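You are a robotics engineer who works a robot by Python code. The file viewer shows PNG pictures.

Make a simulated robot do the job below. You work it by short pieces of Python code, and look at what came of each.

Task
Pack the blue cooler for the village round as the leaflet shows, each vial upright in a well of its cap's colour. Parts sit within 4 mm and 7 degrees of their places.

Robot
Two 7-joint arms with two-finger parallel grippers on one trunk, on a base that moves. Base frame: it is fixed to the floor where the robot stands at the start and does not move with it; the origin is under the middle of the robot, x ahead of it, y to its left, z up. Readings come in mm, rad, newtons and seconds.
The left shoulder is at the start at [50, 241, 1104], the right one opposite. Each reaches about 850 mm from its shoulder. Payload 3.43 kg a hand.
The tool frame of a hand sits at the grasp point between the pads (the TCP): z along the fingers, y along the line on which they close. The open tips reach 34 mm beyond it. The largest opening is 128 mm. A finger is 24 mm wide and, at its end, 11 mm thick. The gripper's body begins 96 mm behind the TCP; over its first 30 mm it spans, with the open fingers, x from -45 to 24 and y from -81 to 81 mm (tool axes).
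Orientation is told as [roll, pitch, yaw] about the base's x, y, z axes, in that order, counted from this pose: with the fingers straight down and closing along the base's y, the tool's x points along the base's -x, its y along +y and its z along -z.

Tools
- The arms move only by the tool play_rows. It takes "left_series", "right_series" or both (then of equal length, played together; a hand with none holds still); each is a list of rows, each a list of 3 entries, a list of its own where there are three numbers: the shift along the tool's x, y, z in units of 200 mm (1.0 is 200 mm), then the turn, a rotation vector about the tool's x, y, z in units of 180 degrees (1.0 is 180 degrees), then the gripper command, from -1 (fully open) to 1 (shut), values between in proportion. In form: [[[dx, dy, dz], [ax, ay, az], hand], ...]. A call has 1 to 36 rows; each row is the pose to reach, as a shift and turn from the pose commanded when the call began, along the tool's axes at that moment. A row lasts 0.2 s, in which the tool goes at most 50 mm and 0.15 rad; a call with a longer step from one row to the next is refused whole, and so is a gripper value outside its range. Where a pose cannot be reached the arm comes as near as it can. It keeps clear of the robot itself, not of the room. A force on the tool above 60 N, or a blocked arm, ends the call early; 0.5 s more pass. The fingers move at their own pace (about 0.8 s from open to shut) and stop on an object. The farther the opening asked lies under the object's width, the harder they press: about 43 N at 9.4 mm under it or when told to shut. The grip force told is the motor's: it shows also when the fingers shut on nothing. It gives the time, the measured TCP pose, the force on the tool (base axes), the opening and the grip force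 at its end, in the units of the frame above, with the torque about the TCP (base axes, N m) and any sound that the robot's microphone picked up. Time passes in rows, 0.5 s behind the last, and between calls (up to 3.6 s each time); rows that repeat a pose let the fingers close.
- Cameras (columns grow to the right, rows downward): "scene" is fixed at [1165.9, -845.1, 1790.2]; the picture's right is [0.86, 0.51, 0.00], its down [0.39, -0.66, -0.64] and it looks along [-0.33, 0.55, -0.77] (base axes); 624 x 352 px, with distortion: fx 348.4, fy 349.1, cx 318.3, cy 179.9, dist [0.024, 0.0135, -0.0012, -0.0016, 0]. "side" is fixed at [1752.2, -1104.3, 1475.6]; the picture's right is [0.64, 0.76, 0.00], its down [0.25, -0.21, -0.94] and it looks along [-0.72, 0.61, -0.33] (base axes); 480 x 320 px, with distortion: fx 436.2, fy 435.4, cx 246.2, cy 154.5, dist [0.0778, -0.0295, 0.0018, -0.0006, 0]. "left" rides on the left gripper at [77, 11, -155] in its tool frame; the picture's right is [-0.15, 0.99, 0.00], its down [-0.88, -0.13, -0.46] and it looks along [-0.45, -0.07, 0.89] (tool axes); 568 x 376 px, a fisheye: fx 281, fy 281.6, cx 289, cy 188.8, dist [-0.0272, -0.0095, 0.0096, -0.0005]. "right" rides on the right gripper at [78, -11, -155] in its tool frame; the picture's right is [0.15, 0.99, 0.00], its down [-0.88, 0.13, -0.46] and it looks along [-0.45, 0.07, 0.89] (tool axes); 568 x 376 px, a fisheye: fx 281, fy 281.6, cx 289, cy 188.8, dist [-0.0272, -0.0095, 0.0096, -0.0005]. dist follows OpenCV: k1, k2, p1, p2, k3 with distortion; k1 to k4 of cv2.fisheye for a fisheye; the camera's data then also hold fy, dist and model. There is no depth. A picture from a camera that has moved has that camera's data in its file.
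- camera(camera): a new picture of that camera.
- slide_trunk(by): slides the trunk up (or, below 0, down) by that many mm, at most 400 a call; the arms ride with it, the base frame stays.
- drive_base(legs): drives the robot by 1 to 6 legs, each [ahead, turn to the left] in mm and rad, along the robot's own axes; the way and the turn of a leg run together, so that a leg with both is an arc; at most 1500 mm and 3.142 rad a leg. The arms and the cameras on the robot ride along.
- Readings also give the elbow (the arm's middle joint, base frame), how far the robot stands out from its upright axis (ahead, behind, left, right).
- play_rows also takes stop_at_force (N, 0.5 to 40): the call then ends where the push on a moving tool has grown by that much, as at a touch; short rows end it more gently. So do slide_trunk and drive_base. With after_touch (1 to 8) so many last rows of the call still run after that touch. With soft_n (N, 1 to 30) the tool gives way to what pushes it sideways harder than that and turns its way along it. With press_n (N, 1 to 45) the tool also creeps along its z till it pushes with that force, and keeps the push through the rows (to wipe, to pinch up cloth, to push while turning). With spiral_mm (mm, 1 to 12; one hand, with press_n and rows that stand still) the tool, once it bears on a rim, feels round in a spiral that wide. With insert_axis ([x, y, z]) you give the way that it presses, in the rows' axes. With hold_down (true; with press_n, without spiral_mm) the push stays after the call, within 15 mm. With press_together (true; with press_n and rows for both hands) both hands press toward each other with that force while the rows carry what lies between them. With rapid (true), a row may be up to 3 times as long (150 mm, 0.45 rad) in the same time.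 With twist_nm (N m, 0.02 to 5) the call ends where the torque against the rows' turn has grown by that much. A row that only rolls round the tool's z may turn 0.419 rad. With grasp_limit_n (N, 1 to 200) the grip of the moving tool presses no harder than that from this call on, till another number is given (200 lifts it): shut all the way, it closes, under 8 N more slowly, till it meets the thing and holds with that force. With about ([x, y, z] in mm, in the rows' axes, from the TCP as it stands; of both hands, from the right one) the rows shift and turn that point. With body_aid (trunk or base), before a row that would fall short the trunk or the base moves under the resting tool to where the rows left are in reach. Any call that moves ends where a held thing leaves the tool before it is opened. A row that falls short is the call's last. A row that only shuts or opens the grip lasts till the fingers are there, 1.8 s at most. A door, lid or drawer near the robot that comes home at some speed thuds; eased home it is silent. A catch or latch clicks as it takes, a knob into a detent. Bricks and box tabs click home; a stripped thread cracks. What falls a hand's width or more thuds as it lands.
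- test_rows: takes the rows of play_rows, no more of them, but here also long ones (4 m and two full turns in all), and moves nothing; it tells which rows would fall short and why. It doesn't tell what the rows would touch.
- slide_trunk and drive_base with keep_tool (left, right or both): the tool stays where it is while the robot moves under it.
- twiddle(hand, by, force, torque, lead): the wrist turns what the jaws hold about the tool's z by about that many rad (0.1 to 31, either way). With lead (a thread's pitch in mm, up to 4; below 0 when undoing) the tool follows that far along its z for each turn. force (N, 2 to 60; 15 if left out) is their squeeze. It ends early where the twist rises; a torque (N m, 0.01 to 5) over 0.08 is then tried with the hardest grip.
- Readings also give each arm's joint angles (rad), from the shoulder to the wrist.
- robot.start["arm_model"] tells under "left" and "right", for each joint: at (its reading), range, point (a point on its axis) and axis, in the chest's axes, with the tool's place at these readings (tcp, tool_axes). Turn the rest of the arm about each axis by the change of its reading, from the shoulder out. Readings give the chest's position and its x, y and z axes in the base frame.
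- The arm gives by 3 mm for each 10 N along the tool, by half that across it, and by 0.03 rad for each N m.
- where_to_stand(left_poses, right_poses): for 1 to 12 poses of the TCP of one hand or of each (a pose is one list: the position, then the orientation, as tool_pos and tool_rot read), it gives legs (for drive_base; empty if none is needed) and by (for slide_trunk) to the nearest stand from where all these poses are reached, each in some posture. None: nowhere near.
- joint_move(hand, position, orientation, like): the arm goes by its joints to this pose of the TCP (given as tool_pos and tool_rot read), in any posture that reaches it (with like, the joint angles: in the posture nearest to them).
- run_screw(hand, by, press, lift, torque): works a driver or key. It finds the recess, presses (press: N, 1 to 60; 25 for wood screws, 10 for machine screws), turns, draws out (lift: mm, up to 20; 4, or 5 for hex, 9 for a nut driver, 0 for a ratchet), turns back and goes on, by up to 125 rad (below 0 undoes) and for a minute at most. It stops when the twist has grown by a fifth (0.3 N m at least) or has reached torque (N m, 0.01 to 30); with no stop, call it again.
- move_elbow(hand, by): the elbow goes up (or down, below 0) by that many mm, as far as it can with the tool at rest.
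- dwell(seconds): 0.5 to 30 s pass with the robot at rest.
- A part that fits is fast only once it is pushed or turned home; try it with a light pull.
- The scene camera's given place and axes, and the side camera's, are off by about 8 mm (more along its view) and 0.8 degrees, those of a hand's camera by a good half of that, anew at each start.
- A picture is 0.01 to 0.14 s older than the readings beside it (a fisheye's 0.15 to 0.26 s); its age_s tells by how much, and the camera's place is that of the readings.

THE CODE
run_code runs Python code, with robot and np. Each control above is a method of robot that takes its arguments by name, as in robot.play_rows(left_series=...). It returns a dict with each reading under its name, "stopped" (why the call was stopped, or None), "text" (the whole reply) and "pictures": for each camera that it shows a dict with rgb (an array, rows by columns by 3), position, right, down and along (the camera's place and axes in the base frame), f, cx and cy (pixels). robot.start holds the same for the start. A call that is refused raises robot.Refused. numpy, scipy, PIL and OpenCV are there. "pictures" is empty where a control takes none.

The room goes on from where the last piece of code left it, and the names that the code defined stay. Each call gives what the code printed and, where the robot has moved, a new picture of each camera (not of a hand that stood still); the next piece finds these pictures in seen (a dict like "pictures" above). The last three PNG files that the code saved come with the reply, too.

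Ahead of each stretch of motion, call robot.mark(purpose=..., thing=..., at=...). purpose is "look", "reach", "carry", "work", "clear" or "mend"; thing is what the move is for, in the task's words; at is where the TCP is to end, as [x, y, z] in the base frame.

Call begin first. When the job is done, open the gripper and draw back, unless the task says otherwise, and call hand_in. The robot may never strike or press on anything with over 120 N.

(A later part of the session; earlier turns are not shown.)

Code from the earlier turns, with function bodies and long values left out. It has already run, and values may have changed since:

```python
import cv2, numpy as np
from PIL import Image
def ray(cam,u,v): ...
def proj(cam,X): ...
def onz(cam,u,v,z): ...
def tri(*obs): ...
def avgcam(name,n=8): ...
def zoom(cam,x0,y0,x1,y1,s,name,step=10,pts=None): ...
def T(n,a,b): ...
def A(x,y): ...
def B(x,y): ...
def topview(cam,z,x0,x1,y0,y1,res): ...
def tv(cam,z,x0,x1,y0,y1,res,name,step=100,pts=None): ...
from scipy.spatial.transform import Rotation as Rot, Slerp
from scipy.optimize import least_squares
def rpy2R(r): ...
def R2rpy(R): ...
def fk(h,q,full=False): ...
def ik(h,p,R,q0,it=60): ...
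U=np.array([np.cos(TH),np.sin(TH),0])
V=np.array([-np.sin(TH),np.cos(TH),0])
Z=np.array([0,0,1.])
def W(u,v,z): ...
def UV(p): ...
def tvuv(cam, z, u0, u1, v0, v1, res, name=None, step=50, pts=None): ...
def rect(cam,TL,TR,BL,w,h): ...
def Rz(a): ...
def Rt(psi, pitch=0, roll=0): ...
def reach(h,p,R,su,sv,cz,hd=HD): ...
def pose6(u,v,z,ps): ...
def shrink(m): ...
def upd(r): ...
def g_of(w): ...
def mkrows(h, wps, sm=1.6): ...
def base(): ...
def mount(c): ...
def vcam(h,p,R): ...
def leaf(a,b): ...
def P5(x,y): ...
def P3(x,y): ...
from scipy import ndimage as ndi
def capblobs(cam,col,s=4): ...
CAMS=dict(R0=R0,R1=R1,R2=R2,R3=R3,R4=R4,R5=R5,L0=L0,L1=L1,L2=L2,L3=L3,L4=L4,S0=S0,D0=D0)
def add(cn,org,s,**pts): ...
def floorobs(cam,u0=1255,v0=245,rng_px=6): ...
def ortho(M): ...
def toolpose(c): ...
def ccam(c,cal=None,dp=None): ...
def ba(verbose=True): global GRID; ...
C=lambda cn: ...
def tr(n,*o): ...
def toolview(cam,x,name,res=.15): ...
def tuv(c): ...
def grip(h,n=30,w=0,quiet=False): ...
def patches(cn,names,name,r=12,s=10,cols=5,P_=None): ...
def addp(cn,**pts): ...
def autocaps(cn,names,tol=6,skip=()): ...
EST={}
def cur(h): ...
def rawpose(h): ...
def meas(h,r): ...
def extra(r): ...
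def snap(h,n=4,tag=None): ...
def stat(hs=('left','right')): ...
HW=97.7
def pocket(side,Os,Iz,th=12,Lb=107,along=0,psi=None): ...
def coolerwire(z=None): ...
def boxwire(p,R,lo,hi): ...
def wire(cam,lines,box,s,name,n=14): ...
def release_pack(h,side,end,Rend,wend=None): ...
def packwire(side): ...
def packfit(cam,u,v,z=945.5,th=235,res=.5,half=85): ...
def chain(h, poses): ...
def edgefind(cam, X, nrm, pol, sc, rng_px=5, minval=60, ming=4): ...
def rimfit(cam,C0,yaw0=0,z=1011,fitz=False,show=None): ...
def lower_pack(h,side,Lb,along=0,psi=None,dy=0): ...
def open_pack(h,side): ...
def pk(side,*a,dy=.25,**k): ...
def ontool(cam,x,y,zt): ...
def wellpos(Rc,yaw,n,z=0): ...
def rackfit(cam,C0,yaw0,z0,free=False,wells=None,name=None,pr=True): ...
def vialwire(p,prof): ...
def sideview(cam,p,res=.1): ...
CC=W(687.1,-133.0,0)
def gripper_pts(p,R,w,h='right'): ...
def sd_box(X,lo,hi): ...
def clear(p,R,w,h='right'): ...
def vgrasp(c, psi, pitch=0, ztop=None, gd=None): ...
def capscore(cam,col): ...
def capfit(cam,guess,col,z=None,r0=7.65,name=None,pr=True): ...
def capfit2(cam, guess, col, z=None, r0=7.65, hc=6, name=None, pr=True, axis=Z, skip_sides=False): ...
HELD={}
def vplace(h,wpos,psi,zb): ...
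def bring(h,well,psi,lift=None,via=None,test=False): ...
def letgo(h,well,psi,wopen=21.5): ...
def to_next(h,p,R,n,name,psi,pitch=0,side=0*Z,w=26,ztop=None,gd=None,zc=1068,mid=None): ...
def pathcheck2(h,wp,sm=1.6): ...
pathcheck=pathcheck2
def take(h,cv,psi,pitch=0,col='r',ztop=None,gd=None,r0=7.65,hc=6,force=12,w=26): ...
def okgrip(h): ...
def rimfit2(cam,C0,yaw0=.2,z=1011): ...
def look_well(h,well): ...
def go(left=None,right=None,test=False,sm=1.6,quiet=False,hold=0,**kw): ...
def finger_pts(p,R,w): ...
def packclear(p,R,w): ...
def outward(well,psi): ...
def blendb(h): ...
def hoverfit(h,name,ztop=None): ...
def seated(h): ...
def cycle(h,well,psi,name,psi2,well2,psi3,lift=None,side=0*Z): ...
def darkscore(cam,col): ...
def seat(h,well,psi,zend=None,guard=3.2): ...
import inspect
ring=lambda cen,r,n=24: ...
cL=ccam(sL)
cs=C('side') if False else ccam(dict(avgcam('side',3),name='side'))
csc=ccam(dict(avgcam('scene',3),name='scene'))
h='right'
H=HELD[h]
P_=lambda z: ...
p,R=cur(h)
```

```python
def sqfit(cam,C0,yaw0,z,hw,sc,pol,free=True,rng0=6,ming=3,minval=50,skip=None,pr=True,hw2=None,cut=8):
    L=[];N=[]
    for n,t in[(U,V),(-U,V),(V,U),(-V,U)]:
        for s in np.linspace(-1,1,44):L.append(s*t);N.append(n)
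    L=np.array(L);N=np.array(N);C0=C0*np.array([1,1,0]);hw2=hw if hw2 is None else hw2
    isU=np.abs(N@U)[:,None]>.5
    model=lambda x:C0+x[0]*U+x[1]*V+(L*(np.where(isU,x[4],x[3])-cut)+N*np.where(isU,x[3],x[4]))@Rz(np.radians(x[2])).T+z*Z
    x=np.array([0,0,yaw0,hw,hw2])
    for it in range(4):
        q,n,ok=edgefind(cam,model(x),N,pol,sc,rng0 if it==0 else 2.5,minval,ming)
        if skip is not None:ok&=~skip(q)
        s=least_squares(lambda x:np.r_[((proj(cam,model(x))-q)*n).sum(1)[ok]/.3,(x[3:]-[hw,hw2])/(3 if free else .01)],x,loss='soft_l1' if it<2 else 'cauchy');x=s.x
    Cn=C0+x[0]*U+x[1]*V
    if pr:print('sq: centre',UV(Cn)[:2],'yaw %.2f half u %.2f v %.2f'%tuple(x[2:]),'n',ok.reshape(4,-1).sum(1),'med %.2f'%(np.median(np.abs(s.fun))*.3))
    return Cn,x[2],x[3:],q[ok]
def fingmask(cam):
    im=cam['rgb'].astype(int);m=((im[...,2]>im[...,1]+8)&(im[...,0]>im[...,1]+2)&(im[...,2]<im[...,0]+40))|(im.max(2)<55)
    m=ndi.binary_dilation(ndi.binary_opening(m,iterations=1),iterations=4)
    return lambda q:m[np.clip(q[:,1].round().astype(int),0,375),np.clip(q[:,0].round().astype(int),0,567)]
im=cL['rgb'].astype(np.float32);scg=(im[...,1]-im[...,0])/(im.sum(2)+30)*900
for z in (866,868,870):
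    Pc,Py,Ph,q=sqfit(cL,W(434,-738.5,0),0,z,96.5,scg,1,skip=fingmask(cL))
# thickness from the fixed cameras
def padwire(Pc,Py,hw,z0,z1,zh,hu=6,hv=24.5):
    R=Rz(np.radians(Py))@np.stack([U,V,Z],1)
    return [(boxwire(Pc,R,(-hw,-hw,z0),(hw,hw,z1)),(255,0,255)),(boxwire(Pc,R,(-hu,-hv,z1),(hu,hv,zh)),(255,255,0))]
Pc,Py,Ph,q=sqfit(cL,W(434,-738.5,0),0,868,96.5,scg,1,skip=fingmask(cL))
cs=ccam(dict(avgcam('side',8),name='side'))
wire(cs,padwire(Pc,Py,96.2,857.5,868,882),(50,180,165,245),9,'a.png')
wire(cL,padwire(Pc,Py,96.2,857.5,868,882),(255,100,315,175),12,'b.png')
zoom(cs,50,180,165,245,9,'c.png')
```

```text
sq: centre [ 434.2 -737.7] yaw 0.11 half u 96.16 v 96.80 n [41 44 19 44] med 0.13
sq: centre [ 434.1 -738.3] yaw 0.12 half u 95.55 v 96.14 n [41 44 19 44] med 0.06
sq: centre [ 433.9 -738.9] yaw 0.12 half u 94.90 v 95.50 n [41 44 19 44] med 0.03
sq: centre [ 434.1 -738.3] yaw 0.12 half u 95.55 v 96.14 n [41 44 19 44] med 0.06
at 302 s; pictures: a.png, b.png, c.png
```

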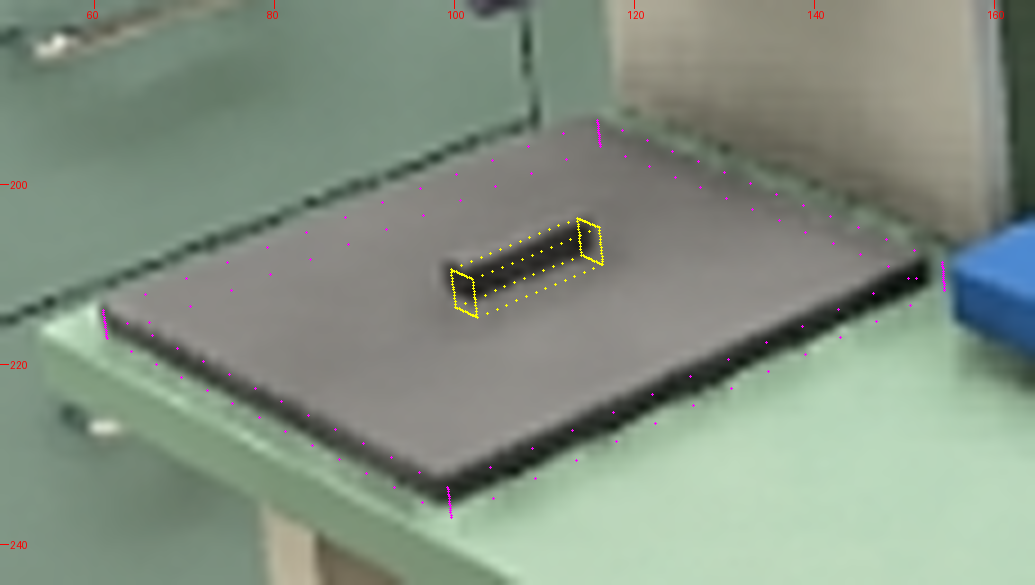

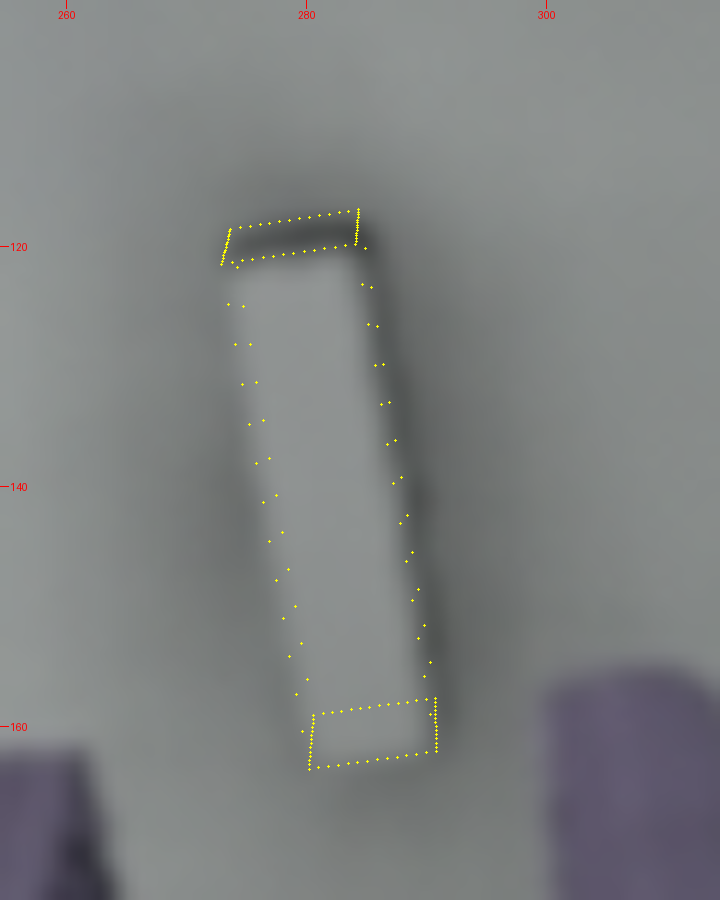

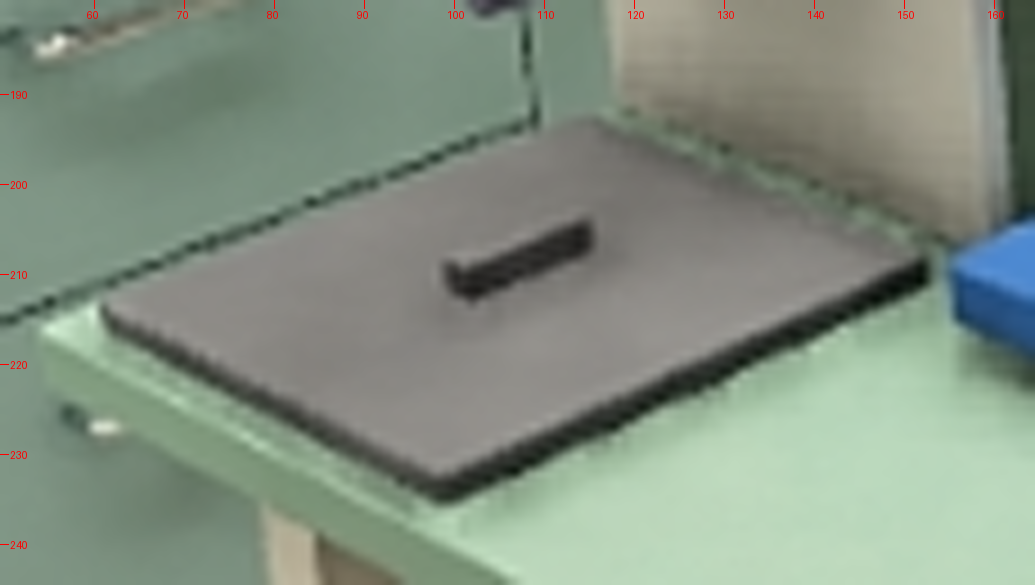

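```python
h='right'
p,R,n=letgo(h,'orange indicator in its post',-90,wopen=24)
park=(W(650,105,1038),Rt(0,0,15))
wr=[(p+20*Z,R,None,14),(W(686,-128,1078),R,None,40),(W(668,0,1076),Rt(-42,0,6),None,40),(*park,None,36)]
wl=[(W(434.1,-738.3,928),Rt(-90+.1),None,20)]
pathcheck('right',wr);pathcheck('left',wl)
r=go(left=wl,right=wr,test=True)
if 'every row' in r['text']:
    robot.mark(purpose='reach',thing='grey pad (the right hand draws back from the indicator)',at=list(map(float,W(434.1,-738.3,904.5))))
    go(left=wl,right=wr)
    sR=snap('right',6,'parked');sL=snap('left',6,'pad1');cL=ccam(sL)
    im=cL['rgb'].astype(np.float32);scg=(im[...,1]-im[...,0])/(im.sum(2)+30)*900
    for z in (866,868,870):
        Pc,Py,Ph,q=sqfit(cL,W(434,-738.5,0),0,z,96,scg,1,skip=fingmask(cL))
    Pc,Py,Ph,q=sqfit(cL,W(434,-738.5,0),0,867.5,96,scg,1,skip=fingmask(cL))
    wire(cL,padwire(Pc,Py,95.8,857.5,867.5,881.5),(245,105,325,195),10,'b.png')
    Image.fromarray(cv2.resize(sR['rgb'],None,fx=2,fy=2,interpolation=cv2.INTER_CUBIC)).save('a.png')
```

```text
right uvz [ 686.8 -133.1  994.8] rpy [  0.   0. -90.] w 24.0 gf 0.1 F [-0.4  0.3  0.8] M [-0.   -0.02 -0.01] q [ 1.5   0.76 -1.49  2.22 -1.6   1.62 -0.13] elb [ 748.  161. 1216.]
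clear {'body': (83, 'cooler', 0), 'cam': (122, 'cooler', 0), 'wrist': (147, 'cooler', 0), 'fing': (25, 'cooler', 11)}
clear {'body': (74, 'shelf', 5), 'cam': (170, 'leaf', 5), 'wrist': (45, 'leaf', 5), 'fing': (100, 'shelf', 5)}
test rows 17 every row is in reach
left err [-0.8 -1.   3.5] [-0.    0.06  0.03]
right err [ 0.6  0.2 -0.7] [-0.18 -0.11 -0.14]
rows 17 done
left uvz [ 433.3 -739.3  931.5] rpy [  0.1   0.  -89.9] w 27.8 gf 0.0 F [-0.4  0.6 -0.2] M [-0.   -0.01 -0.04] q [ 1.58  0.72 -1.92  0.71  1.84 -1.35 -1.6 ] elb [ 726. -715. 1223.]
right uvz [ 650.3  105.1 1037.6] rpy [15.1  0.1 -0.1] w 24.0 gf 0.2 F [-0.2  0.5  0.4] M [-0.03 -0.01  0.01] q [ 1.36  1.47 -1.23  1.89 -1.31  1.59 -2.72] elb [ 932.  266. 1228.]
sq: centre [ 433.8 -736.7] yaw 0.21 half u 98.12 v 98.68 n [42 44 20 44] med 0.23
sq: centre [ 433.6 -737.4] yaw 0.20 half u 97.27 v 97.84 n [42 44 20 44] med 0.20
sq: centre [ 433.5 -738.2] yaw 0.21 half u 96.41 v 96.96 n [42 44 20 44] med 0.23
sq: centre [ 433.7 -737.2] yaw 0.21 half u 97.48 v 98.02 n [42 44 20 44] med 0.21
at 307 s; pictures: scene, right, left, side, b.png, a.png
```

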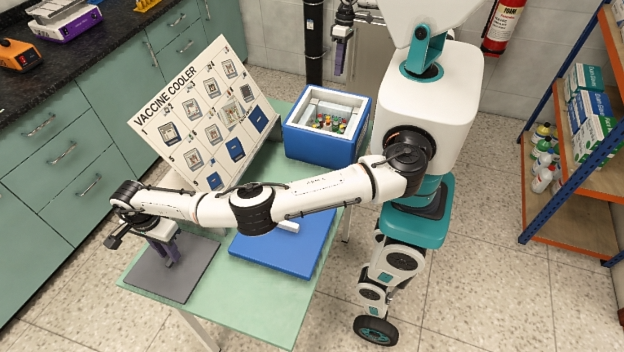

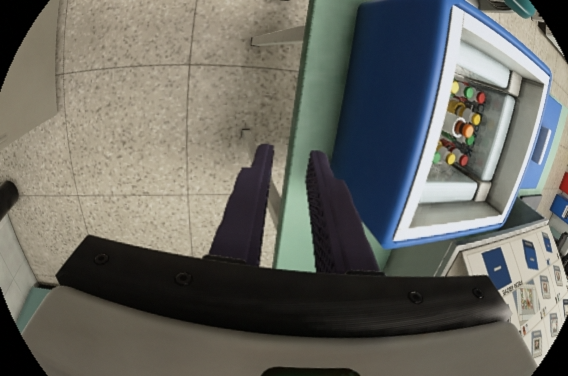

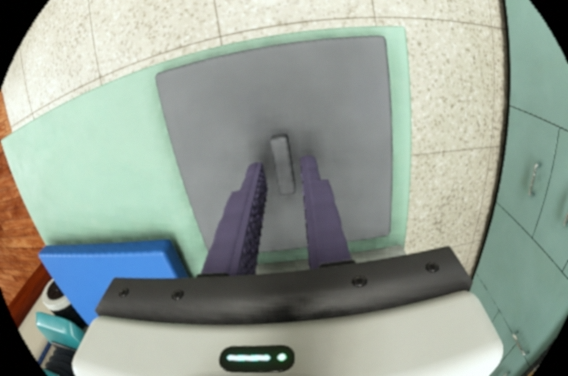

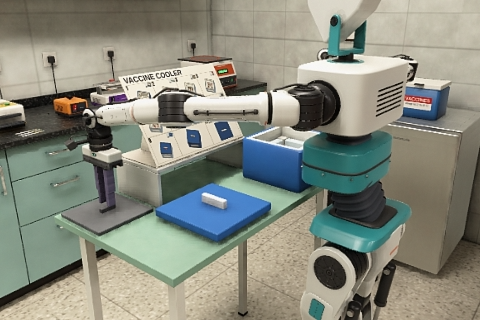

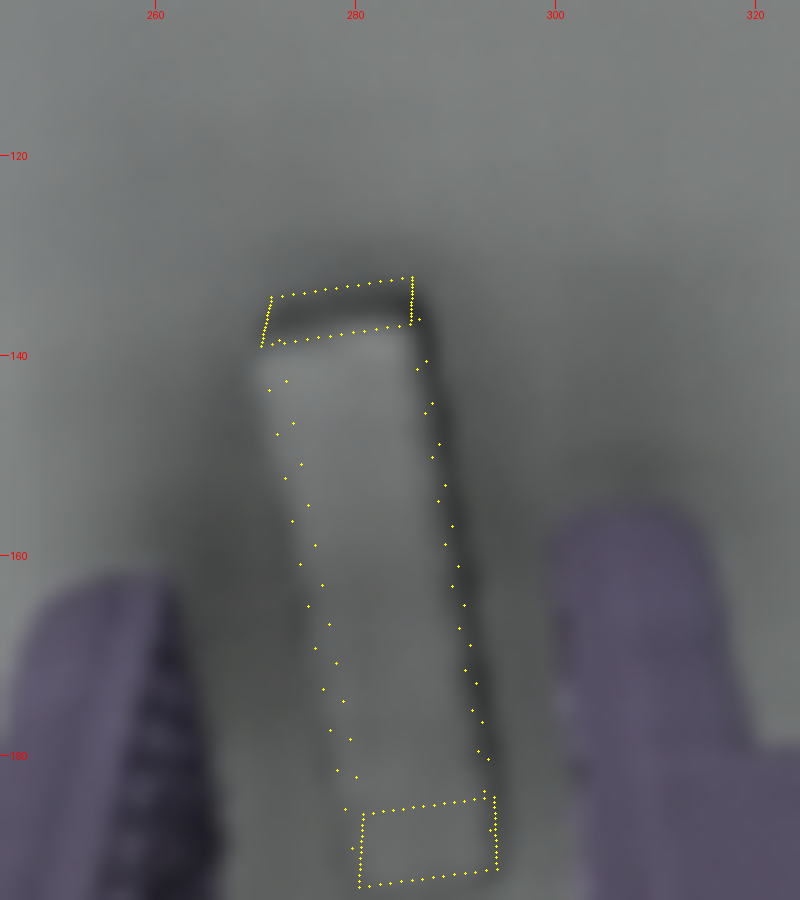

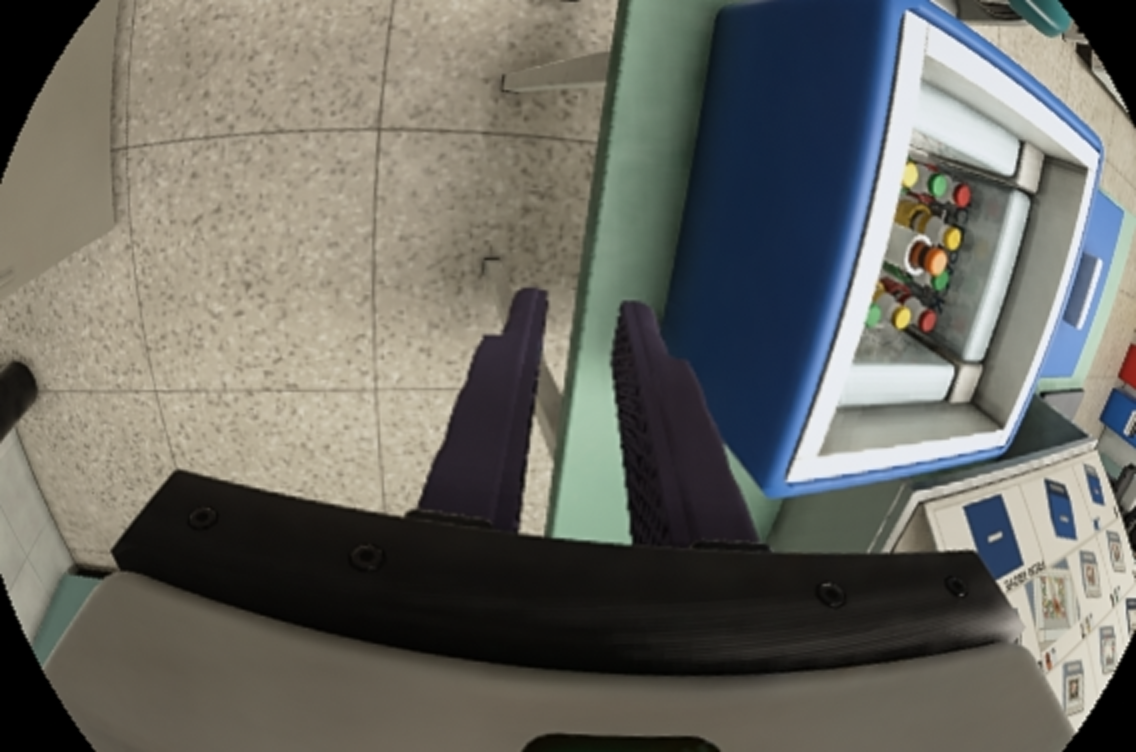

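```python
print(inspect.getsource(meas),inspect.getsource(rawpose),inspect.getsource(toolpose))
for t in ('pad0','pad1'):
    s=CAMS[t];print(t,'raw',UV(s['tp']),'est',UV(s['tp2']),'from cam',UV(toolpose(s)[0]))
    c=ccam(s);im=c['rgb'].astype(np.float32);sg=(im[...,1]-im[...,0])/(im.sum(2)+30)*900
    for nm,X,N in [('left edge',np.array([W(u,-845,857.5) for u in np.linspace(330,600,30)]),-V),('far edge',np.array([W(314,v,857.5) for v in np.linspace(-830,-660,30)]),-U),('near edge',np.array([W(832,v,857.5) for v in np.linspace(-830,-740,30)]),U)]:
        q,n,ok=edgefind(c,X,np.tile(N,(len(X),1)),-1,sg,6,40,2)
        Y=np.array([UV(onz(c,*qq,857.5)) for qq in q[ok]])
        if len(Y):print(nm,len(Y),np.median(Y,0).round(1), Y[[0,-1]].round(1).tolist())
```

```text
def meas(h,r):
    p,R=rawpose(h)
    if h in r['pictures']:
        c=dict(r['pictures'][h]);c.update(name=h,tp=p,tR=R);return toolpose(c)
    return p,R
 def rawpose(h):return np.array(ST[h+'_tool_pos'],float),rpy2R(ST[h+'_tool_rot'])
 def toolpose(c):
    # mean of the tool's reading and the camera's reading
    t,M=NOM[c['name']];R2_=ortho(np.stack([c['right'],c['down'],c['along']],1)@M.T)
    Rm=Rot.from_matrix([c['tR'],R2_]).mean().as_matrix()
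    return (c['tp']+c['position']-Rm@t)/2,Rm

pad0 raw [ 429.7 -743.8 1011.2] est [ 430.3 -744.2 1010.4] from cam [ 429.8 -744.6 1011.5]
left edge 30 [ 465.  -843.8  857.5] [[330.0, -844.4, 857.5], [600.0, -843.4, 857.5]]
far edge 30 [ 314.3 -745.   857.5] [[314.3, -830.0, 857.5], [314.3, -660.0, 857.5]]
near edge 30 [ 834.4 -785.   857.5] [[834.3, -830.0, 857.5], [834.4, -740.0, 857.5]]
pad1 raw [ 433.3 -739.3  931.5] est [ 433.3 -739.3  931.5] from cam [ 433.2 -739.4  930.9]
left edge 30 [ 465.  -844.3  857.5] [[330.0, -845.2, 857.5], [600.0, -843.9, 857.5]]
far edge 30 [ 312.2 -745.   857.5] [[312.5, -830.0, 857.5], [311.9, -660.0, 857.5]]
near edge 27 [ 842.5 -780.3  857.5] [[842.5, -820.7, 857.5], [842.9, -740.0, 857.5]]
at 307 s; pictures: none, as the robot has not moved
```

```python
r=robot.camera(camera='left');print(r['text'][:900])
s=snap('left',6,'pad1b');c=ccam(s);print(UV(s['position']),UV(CAMS['pad1']['position']))
im=c['rgb'].astype(np.float32);scg=(im[...,1]-im[...,0])/(im.sum(2)+30)*900
_=sqfit(c,W(434,-738.5,0),0,867.5,96,scg,1,skip=fingmask(c))
cs2=ccam(dict(avgcam('side',8),name='side'))
def gw(p,R,w=28):
    L=boxwire(p,R,(-45,-81,-126),(24,81,-96))
    for a in (1,-1):L+=boxwire(p,R,(-12,a*w/2,-10),(12,a*(w/2+11),34))
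    return [(L,(255,255,0))]
wire(cs,gw(CAMS['pad0']['tp2'],CAMS['pad0']['tR2']),(70,110,130,190),11,'a.png',6)
wire(cs2,gw(*cur('left')),(70,136,130,216),11,'b.png',6)
```

```text
taken
[ 422.  -817.  1084.7] [ 422.  -817.  1084.7]
sq: centre [ 433.7 -737.3] yaw 0.25 half u 97.48 v 98.02 n [42 44 20 44] med 0.01
at 307 s; pictures: a.png, b.png
```

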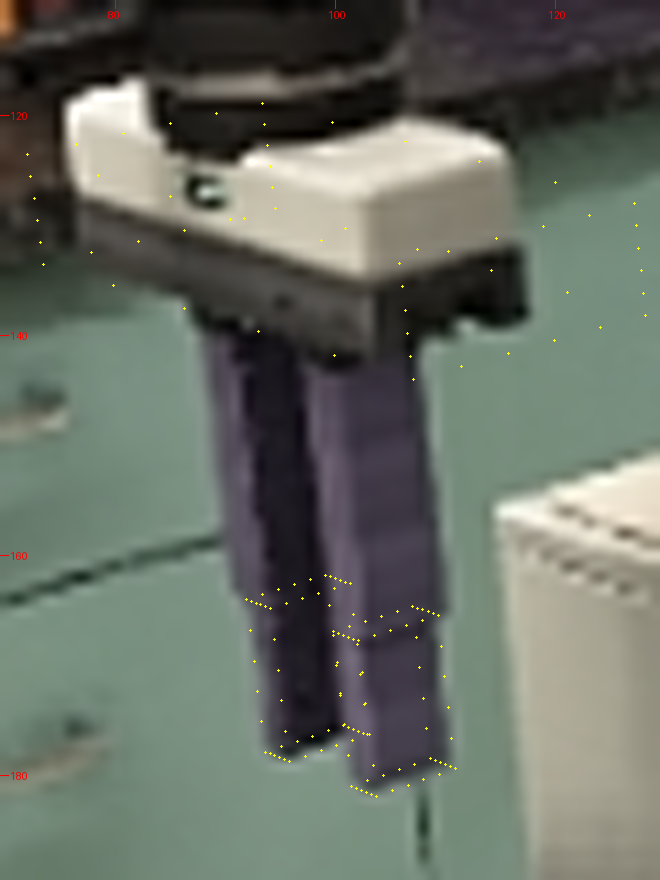

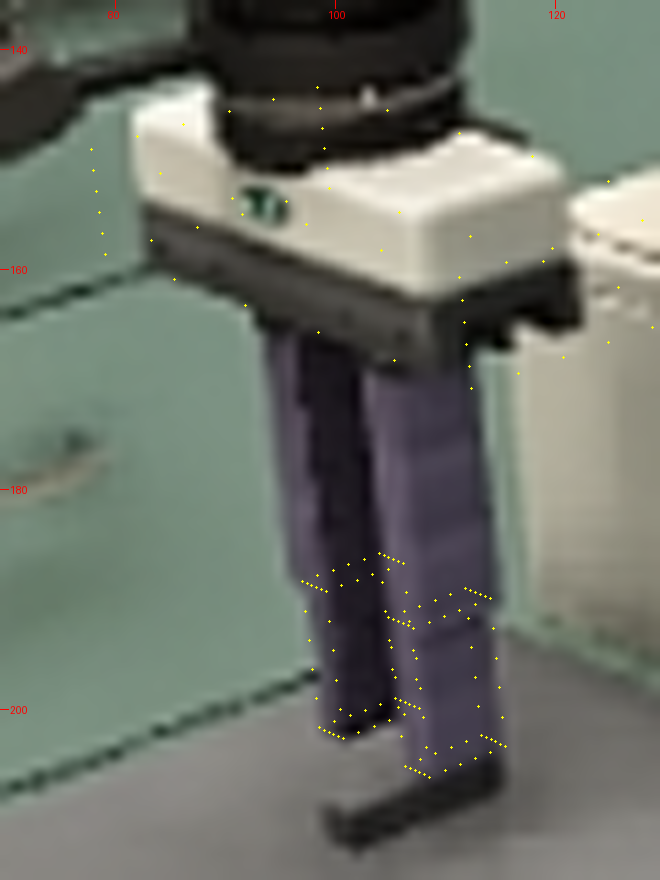

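```python
h='left';p,R=cur(h);p=W(433.7,-738.9,927.7);EST[h]=(p,R)
s['tp2']=p;s['tR2']=R;c=ccam(s)
Pc,Py,Ph,q=sqfit(c,W(434,-738.5,0),0,867.5,96,scg,1,skip=fingmask(c))
Rg=Rt(-90+Py);pg=Pc+904.5*Z
go(left=[(pg+10*Z,Rg,None,12),(pg,Rg,None,8)],sm=1.2)
grip(h,30)
s=snap('left',6,'pad2');c=ccam(s)
im=c['rgb'].astype(np.float32);scg=(im[...,1]-im[...,0])/(im.sum(2)+30)*900
for z in (866,867.5,869):Pc2,Py2,Ph2,q=sqfit(c,Pc,Py,z,96,scg,1,skip=fingmask(c))
Image.fromarray(cv2.resize(c['rgb'],None,fx=2,fy=2,interpolation=cv2.INTER_CUBIC)).save('a.png')
```

```text
sq: centre [ 433.8 -738.4] yaw 0.26 half u 95.85 v 96.38 n [42 44 20 44] med 0.03
left err [0.5 0.1 3.5] [-0.    0.06 -0.25]
rows 4 done
left uvz [ 434.3 -738.2  908. ] rpy [  0.1   0.  -90. ] w 27.9 gf 0.3 F [0.3 1.1 2.6] M [ 0.02 -0.07  0.  ] q [ 1.52  0.7  -1.9   0.68  1.83 -1.32 -1.61] elb [ 725. -707. 1212.]
left uvz [ 434.3 -738.2  908. ] rpy [  0.1   0.  -90. ] w 13.0 gf 28.0 F [-0.2  0.1  3.2] M [-0.06 -0.03 -0.06] q [ 1.52  0.7  -1.9   0.68  1.83 -1.32 -1.6 ] elb [ 728. -709. 1212.]
sq: centre [ 434.6 -736.9] yaw -0.14 half u 97.85 v 98.45 n [44 44 16 44] med 0.05
sq: centre [ 434.4 -737.5] yaw -0.13 half u 97.14 v 97.72 n [44 44 16 44] med 0.03
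sq: centre [ 434.3 -738.1] yaw -0.14 half u 96.42 v 97.01 n [44 44 16 44] med 0.04
at 310 s; pictures: scene, left, side, a.png
```

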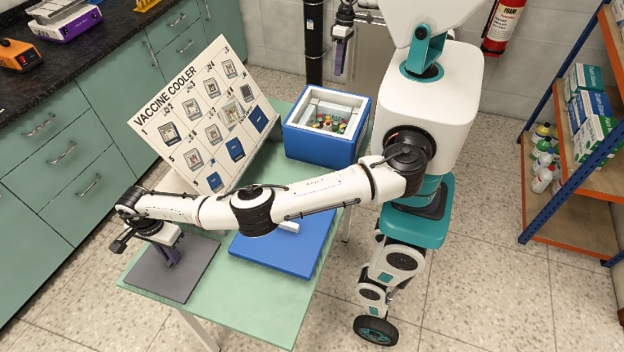

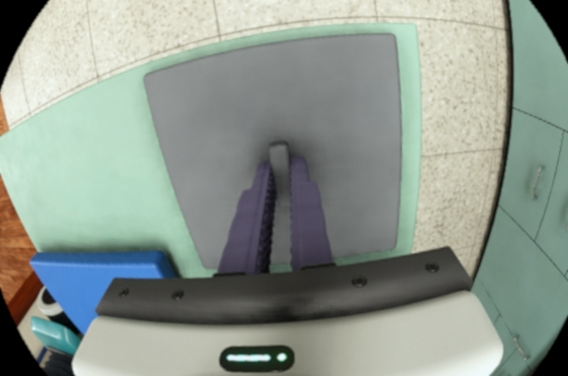

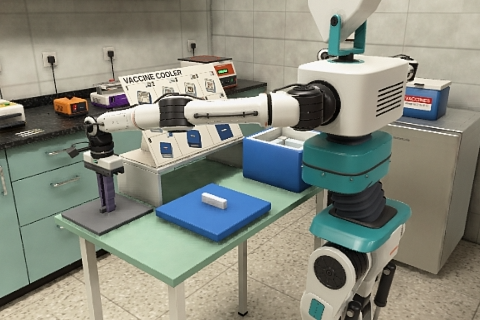

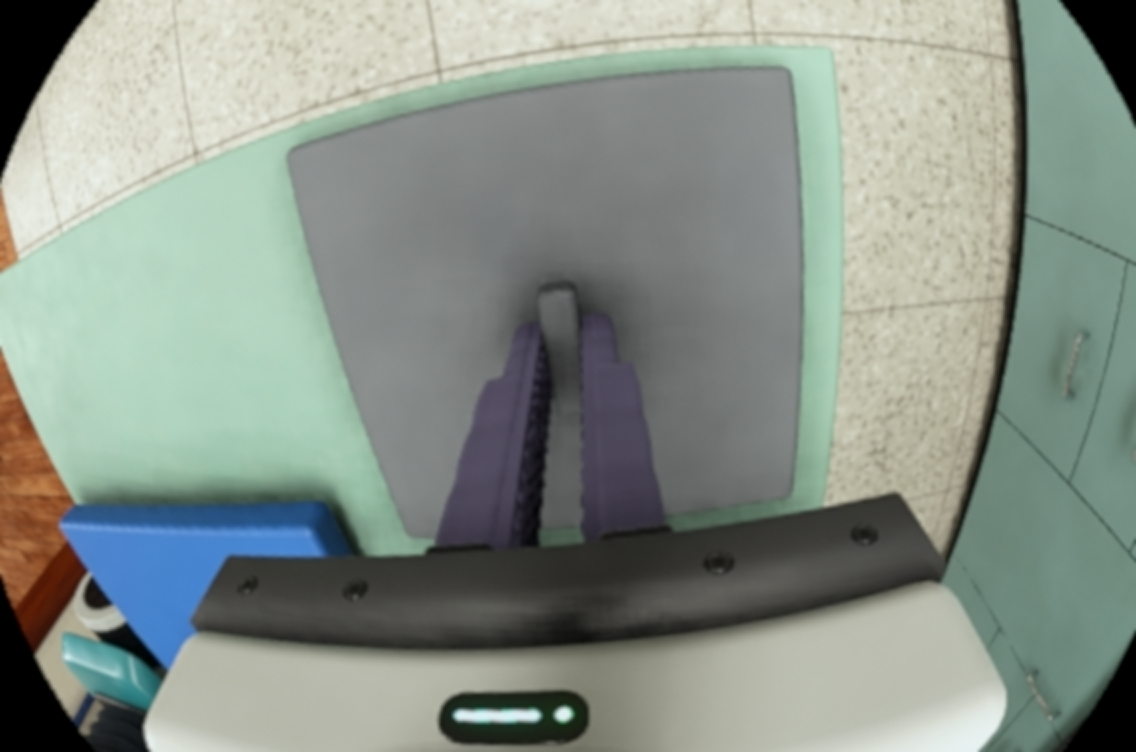

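```python
im=c['rgb'].astype(np.float32);sg=scg
for nm,X,N in [('far edge',np.array([W(313,v,857.5) for v in np.linspace(-830,-660,30)]),-U),('left edge',np.array([W(u,-845,857.5) for u in np.linspace(330,600,30)]),-V)]:
    q,n,ok=edgefind(c,X,np.tile(N,(len(X),1)),-1,sg,6,40,2);Y=np.array([UV(onz(c,*qq,857.5)) for qq in q[ok]]);print(nm,np.median(Y,0))
p,R=cur('left')
Pc2,Py2,Ph2,q=sqfit(c,Pc,Py,871.5,95.3,scg,1,skip=fingmask(c))
Rp=Rz(np.radians(Py2))@np.stack([U,V,Z],1)
PAD=dict(t=R.T@(Pc2+871.5*Z-p),R=R.T@Rp,hw=95.4,th=11)
print('pad top centre in hand',PAD['t'].round(1))
def objclear(h,wp,O,boxes,sm=1.6):
    rows,_=mkrows(h,wp,sm);p0,R0_=cur(h);best={}
    g=np.linspace(-O['hw'],O['hw'],25);G=np.array([[a,b,z] for a in g for b in g for z in(0,-O['th'])])
    for i,r in enumerate(rows):
        p=p0+R0_@np.array(r[0])*200;R=R0_@Rot.from_rotvec(np.array(r[1])*np.pi).as_matrix()
        X=p+R@O['t']+G@(R@O['R']).T;Y=np.stack([X@U,X@V,X@Z],1)
        for k,(lo,hi) in boxes.items():
            d=round(sd_box(Y,lo,hi).min())
            if d<best.get(k,(1e9,))[0]:best[k]=(d,i)
    print('object clear',best,'rows',len(rows))
def oplace(O,cen,yaw,ztop):
    R=Rz(np.radians(yaw))@np.stack([U,V,Z],1)@O['R'].T
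    return cen*np.array([1,1,0])+ztop*Z-R@O['t'],R
BX=dict(shelf=((320,-626,857),(529,-180,1010)),leaf=((360,-618,999),(521,-185,1260)),lid=((568,-670,857),(816,-422,893)),lidh=((645,-557,857),(739,-535,922)),cooler=((563,-258,857),(812,-9,1011)))
ph,Rh=oplace(PAD,CC,.2,1011+11+11)
wp=[(p+14*Z-1*V,R,None,14),(W(442,-746,950),R,None,32),(W(560,-750,990),R,None,42),(W(664,-715,1022),R,None,42),(W(687,-470,1084),Rh,None,44),(ph*np.array([1,1,0])-30*V+1084*Z,Rh,None,44),(ph,Rh,None,22)]
objclear('left',wp,PAD,BX);pathcheck('left',wp);r=go(left=wp,test=True);print(UV(ph))
```

```text
far edge [ 313.3 -745.   857.5]
left edge [ 465.  -844.8  857.5]
sq: centre [ 434.1 -739.2] yaw -0.14 half u 95.24 v 95.82 n [44 44 16 44] med 0.01
pad top centre in hand [ 0.9  0.2 36.5]
object clear {'shelf': (14, 7), 'leaf': (32, 7), 'lid': (23, 2), 'lidh': (67, 9), 'cooler': (11, 23)} rows 24
clear {'body': (69, 'shelf', 0), 'cam': (171, 'leaf', 0), 'wrist': (46, 'leaf', 0), 'fing': (38, 'cooler', 19)}
test rows 24 every row is in reach
[ 687.3 -132.1 1069.5]
at 310 s; pictures: scene, side
```

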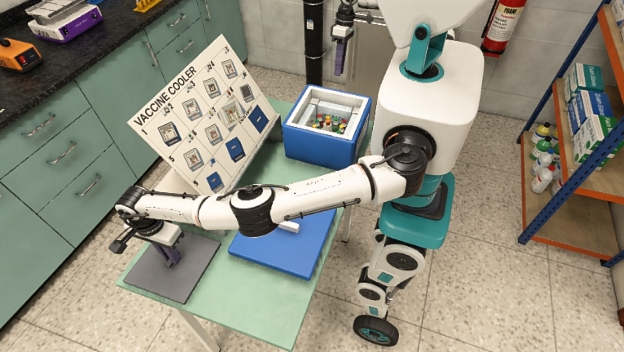

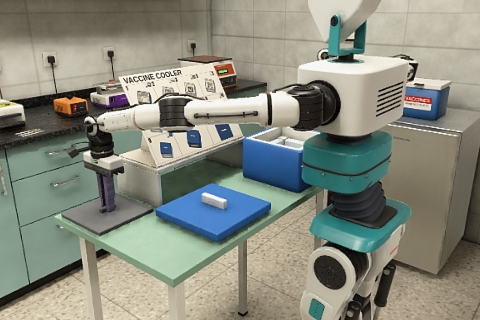

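```python
ph,Rh=oplace(PAD,CC,.2,1011+11+13)
wp=[(p+14*Z-1*V,R,None,14),(W(442,-747,950),R,None,32),(W(580,-757,992),R,None,42),(W(676,-728,1020),R,None,42),(W(687,-470,1085),Rh,None,44),(ph*np.array([1,1,0])-30*V+1085*Z,Rh,None,44),(ph,Rh,None,22)]
objclear('left',wp,PAD,BX);r=go(left=wp,test=True)
if 'every row' in r['text']:
    robot.mark(purpose='carry',thing='grey pad into the cooler',at=list(map(float,oplace(PAD,CC,.2,985)[0])))
    go(left=wp)
    s=snap('left',8,'pad3');c=ccam(s);sR=snap('right',8,'pad3R');cR=ccam(sR)
    Image.fromarray(cv2.resize(c['rgb'],None,fx=2,fy=2,interpolation=cv2.INTER_CUBIC)).save('a.png')
    zoom(cR,340,0,568,270,4,'b.png')
```

```text
object clear {'shelf': (18, 0), 'leaf': (43, 7), 'lid': (22, 3), 'lidh': (70, 10), 'cooler': (13, 24)} rows 25
test rows 25 every row is in reach
left err [-3.   1.1 -0.1] [0.06 0.06 0.06]
rows 25 done
left uvz [ 685.6 -131.5 1071.4] rpy [  0.1  -0.  -89.6] w 13.0 gf 27.8 F [ 0.1 -0.  -0.1] M [0.   0.   0.01] q [ 1.97 -0.24 -1.72  1.39  2.   -1.42  0.01] elb [ 701. -426. 1344.]
at 315 s; pictures: scene, left, side, a.png, b.png
```

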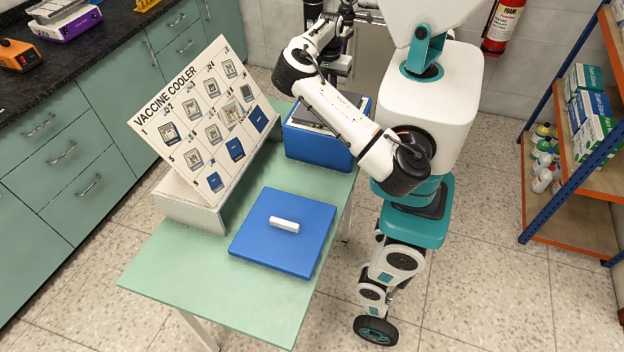

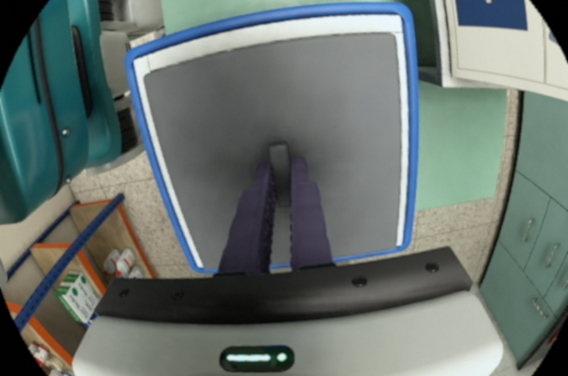

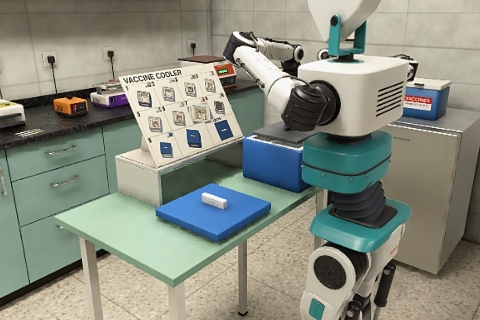

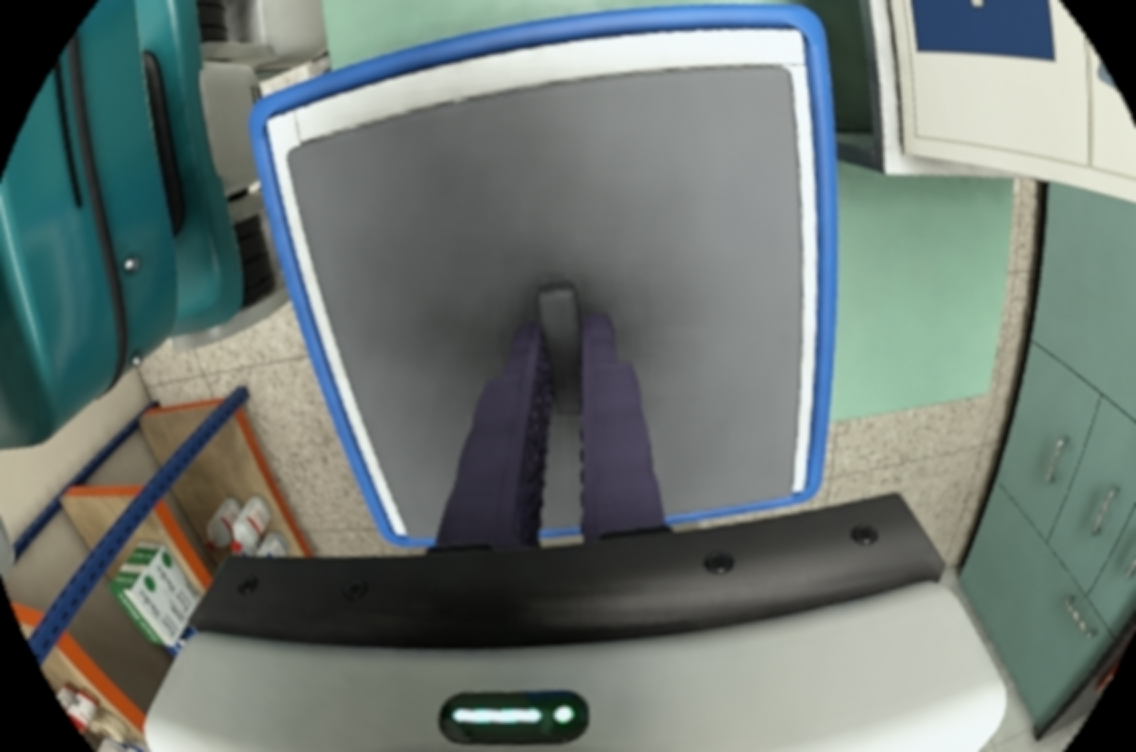

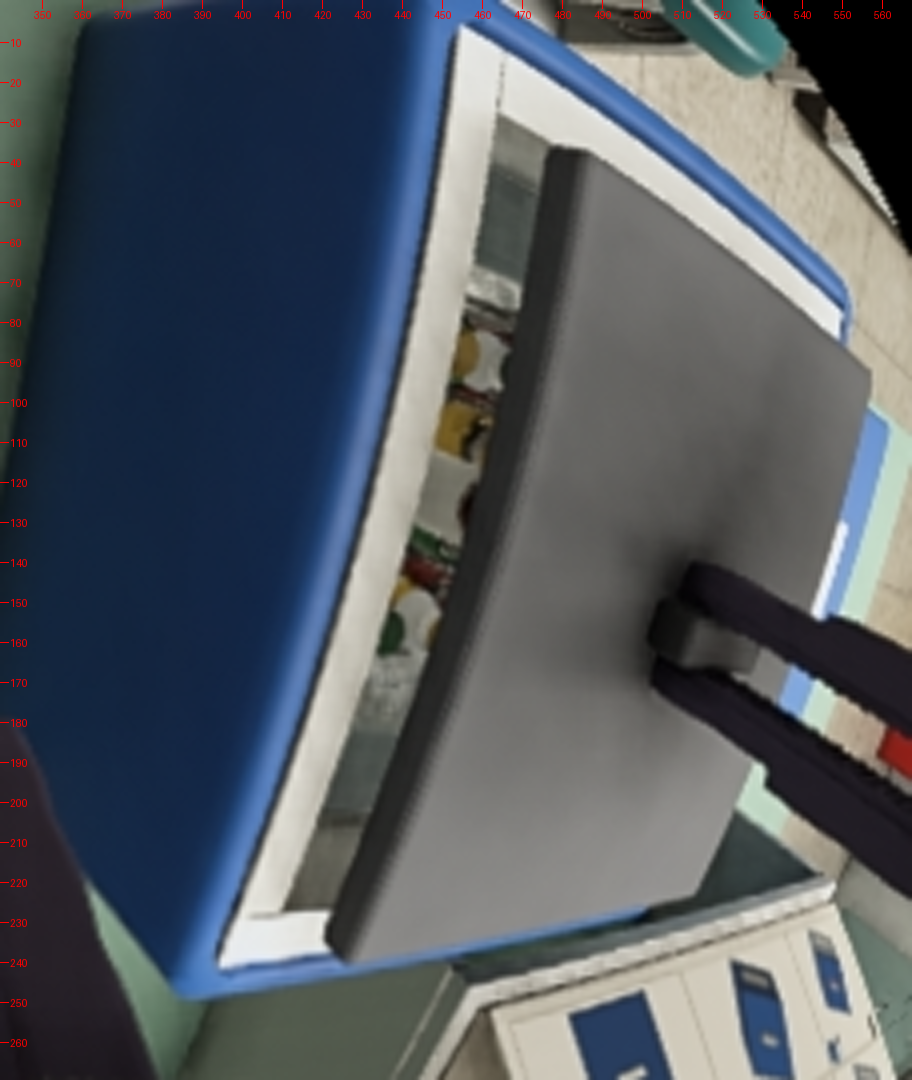

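```python
def sqedges(hw,z,sides,n=36,cut=7):
    L=[];N=[]
    for nn,t in[(U,V),(-U,V),(V,U),(-V,U)]:
        if any(np.allclose(nn,s_) for s_ in sides):
            for s_ in np.linspace(-hw+cut,hw-cut,n):L.append(hw*nn+s_*t+z*Z);N.append(nn)
    return np.array(L),np.array(N)
def movecam(cam,x):
    o=dict(cam);Rr=Rot.from_rotvec((x[3]*U+x[4]*V+x[5]*Z)/1000).as_matrix();d=x[0]*U+x[1]*V+x[2]*Z
    o['position']=cam['tp']+d+Rr@(cam['position']-cam['tp'])
    for k in('right','down','along'):o[k]=Rr@cam[k]
    o['tp']=cam['tp']+d;o['tR']=Rr@cam['tR'];return o
def camrim(cam,outer,inner,skip=None,sig=(3,3,3,2,2,4)):
    # the camera's pose against the cooler's white rim
    sc=cam['rgb'][...,0].astype(np.float32);Ry_=Rz(np.radians(.2))
    L1,N1=sqedges(HW+15.3-.2,1011,outer);Ls=[L1];Ns=[N1];pol=[-np.ones(len(L1))]
    if inner:L2,N2=sqedges(HW+.2,1011,inner);Ls.append(L2);Ns.append(N2);pol.append(np.ones(len(L2)))
    X=CC*np.array([1,1,0])+np.vstack(Ls)@Ry_.T;N=np.vstack(Ns);pol=np.concatenate(pol)[:,None];x=np.zeros(6)
    for it in range(4):
        q,n,ok=edgefind(movecam(cam,x),X,N,pol,sc,4 if it==0 else 2,30,8)
        if skip is not None:ok&=~skip(q)
        s_=least_squares(lambda x:np.r_[((proj(movecam(cam,x),X)-q)*n).sum(1)[ok]/.5,x/np.array(sig)],x,loss='soft_l1');x=s_.x
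    print('cam shift',x.round(2),'n',ok.sum(),'med %.2f'%(np.median(np.abs(s_.fun))*.5));return movecam(cam,x),x
cL2,xl=camrim(c,[U,-U,-V],[],skip=fingmask(c))
cP=ccam(CAMS['parked']);cP2,xr=camrim(cP,[U,-U,V,-V],[U,-U,V,-V]);cR2=movecam(cR,xr)
_,xr2=camrim(cR,[U,V],[V])
p,R=cL2['tp'],cL2['tR'];top=p+R@PAD['t'];print('pad top by hand',UV(top))
sc=c['rgb'][...,2].astype(np.float32)
for z in (top[2]-2,top[2],top[2]+2):Pc3,Py3,Ph3,q=sqfit(cL2,top,.2,z,95.4,sc,1,skip=fingmask(c),minval=30)
Pc3,Py3,Ph3,q=sqfit(cL2,top,.2,top[2],95.4,sc,1,skip=fingmask(c),minval=30)
Rp=Rz(np.radians(Py3))@np.stack([U,V,Z],1)
rimw=lambda:[(boxwire(CC*np.array([1,1,0]),Rz(np.radians(.2))@np.stack([U,V,Z],1),(-a,-a,1011),(a,a,1011.01)),(255,0,0)) for a in(HW,113)]
wire(cR2,[(boxwire(Pc3+top[2]*Z,Rp,(-95.4,-95.4,-11),(95.4,95.4,0)),(255,0,255))]+rimw(),(400,10,568,135),7,'a.png',40)
wire(cR2,[(boxwire(Pc3+top[2]*Z,Rp,(-95.4,-95.4,-11),(95.4,95.4,0)),(255,0,255))]+rimw(),(385,135,553,260),7,'b.png',40)
```

```text
cam shift [-0.12  0.19 -2.08 -1.5  -0.43  0.06] n 108 med 0.03
cam shift [-0.48 -1.66 -0.52 -1.16 -1.18 -4.12] n 281 med 0.13
cam shift [-0.18 -0.38 -1.16 -0.18  0.7  -3.29] n 108 med 0.07
pad top by hand [ 685.3 -132.3 1032.9]
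sq: centre [ 685.3 -132.2] yaw 0.28 half u 96.75 v 97.38 n [44 44 17 44] med 0.02
sq: centre [ 685.2 -133. ] yaw 0.28 half u 95.78 v 96.41 n [44 44 17 44] med 0.02
sq: centre [ 685.  -133.9] yaw 0.28 half u 94.83 v 95.45 n [44 44 17 44] med 0.02
sq: centre [ 685.2 -133. ] yaw 0.28 half u 95.78 v 96.41 n [44 44 17 44] med 0.02
at 315 s; pictures: a.png, b.png
```

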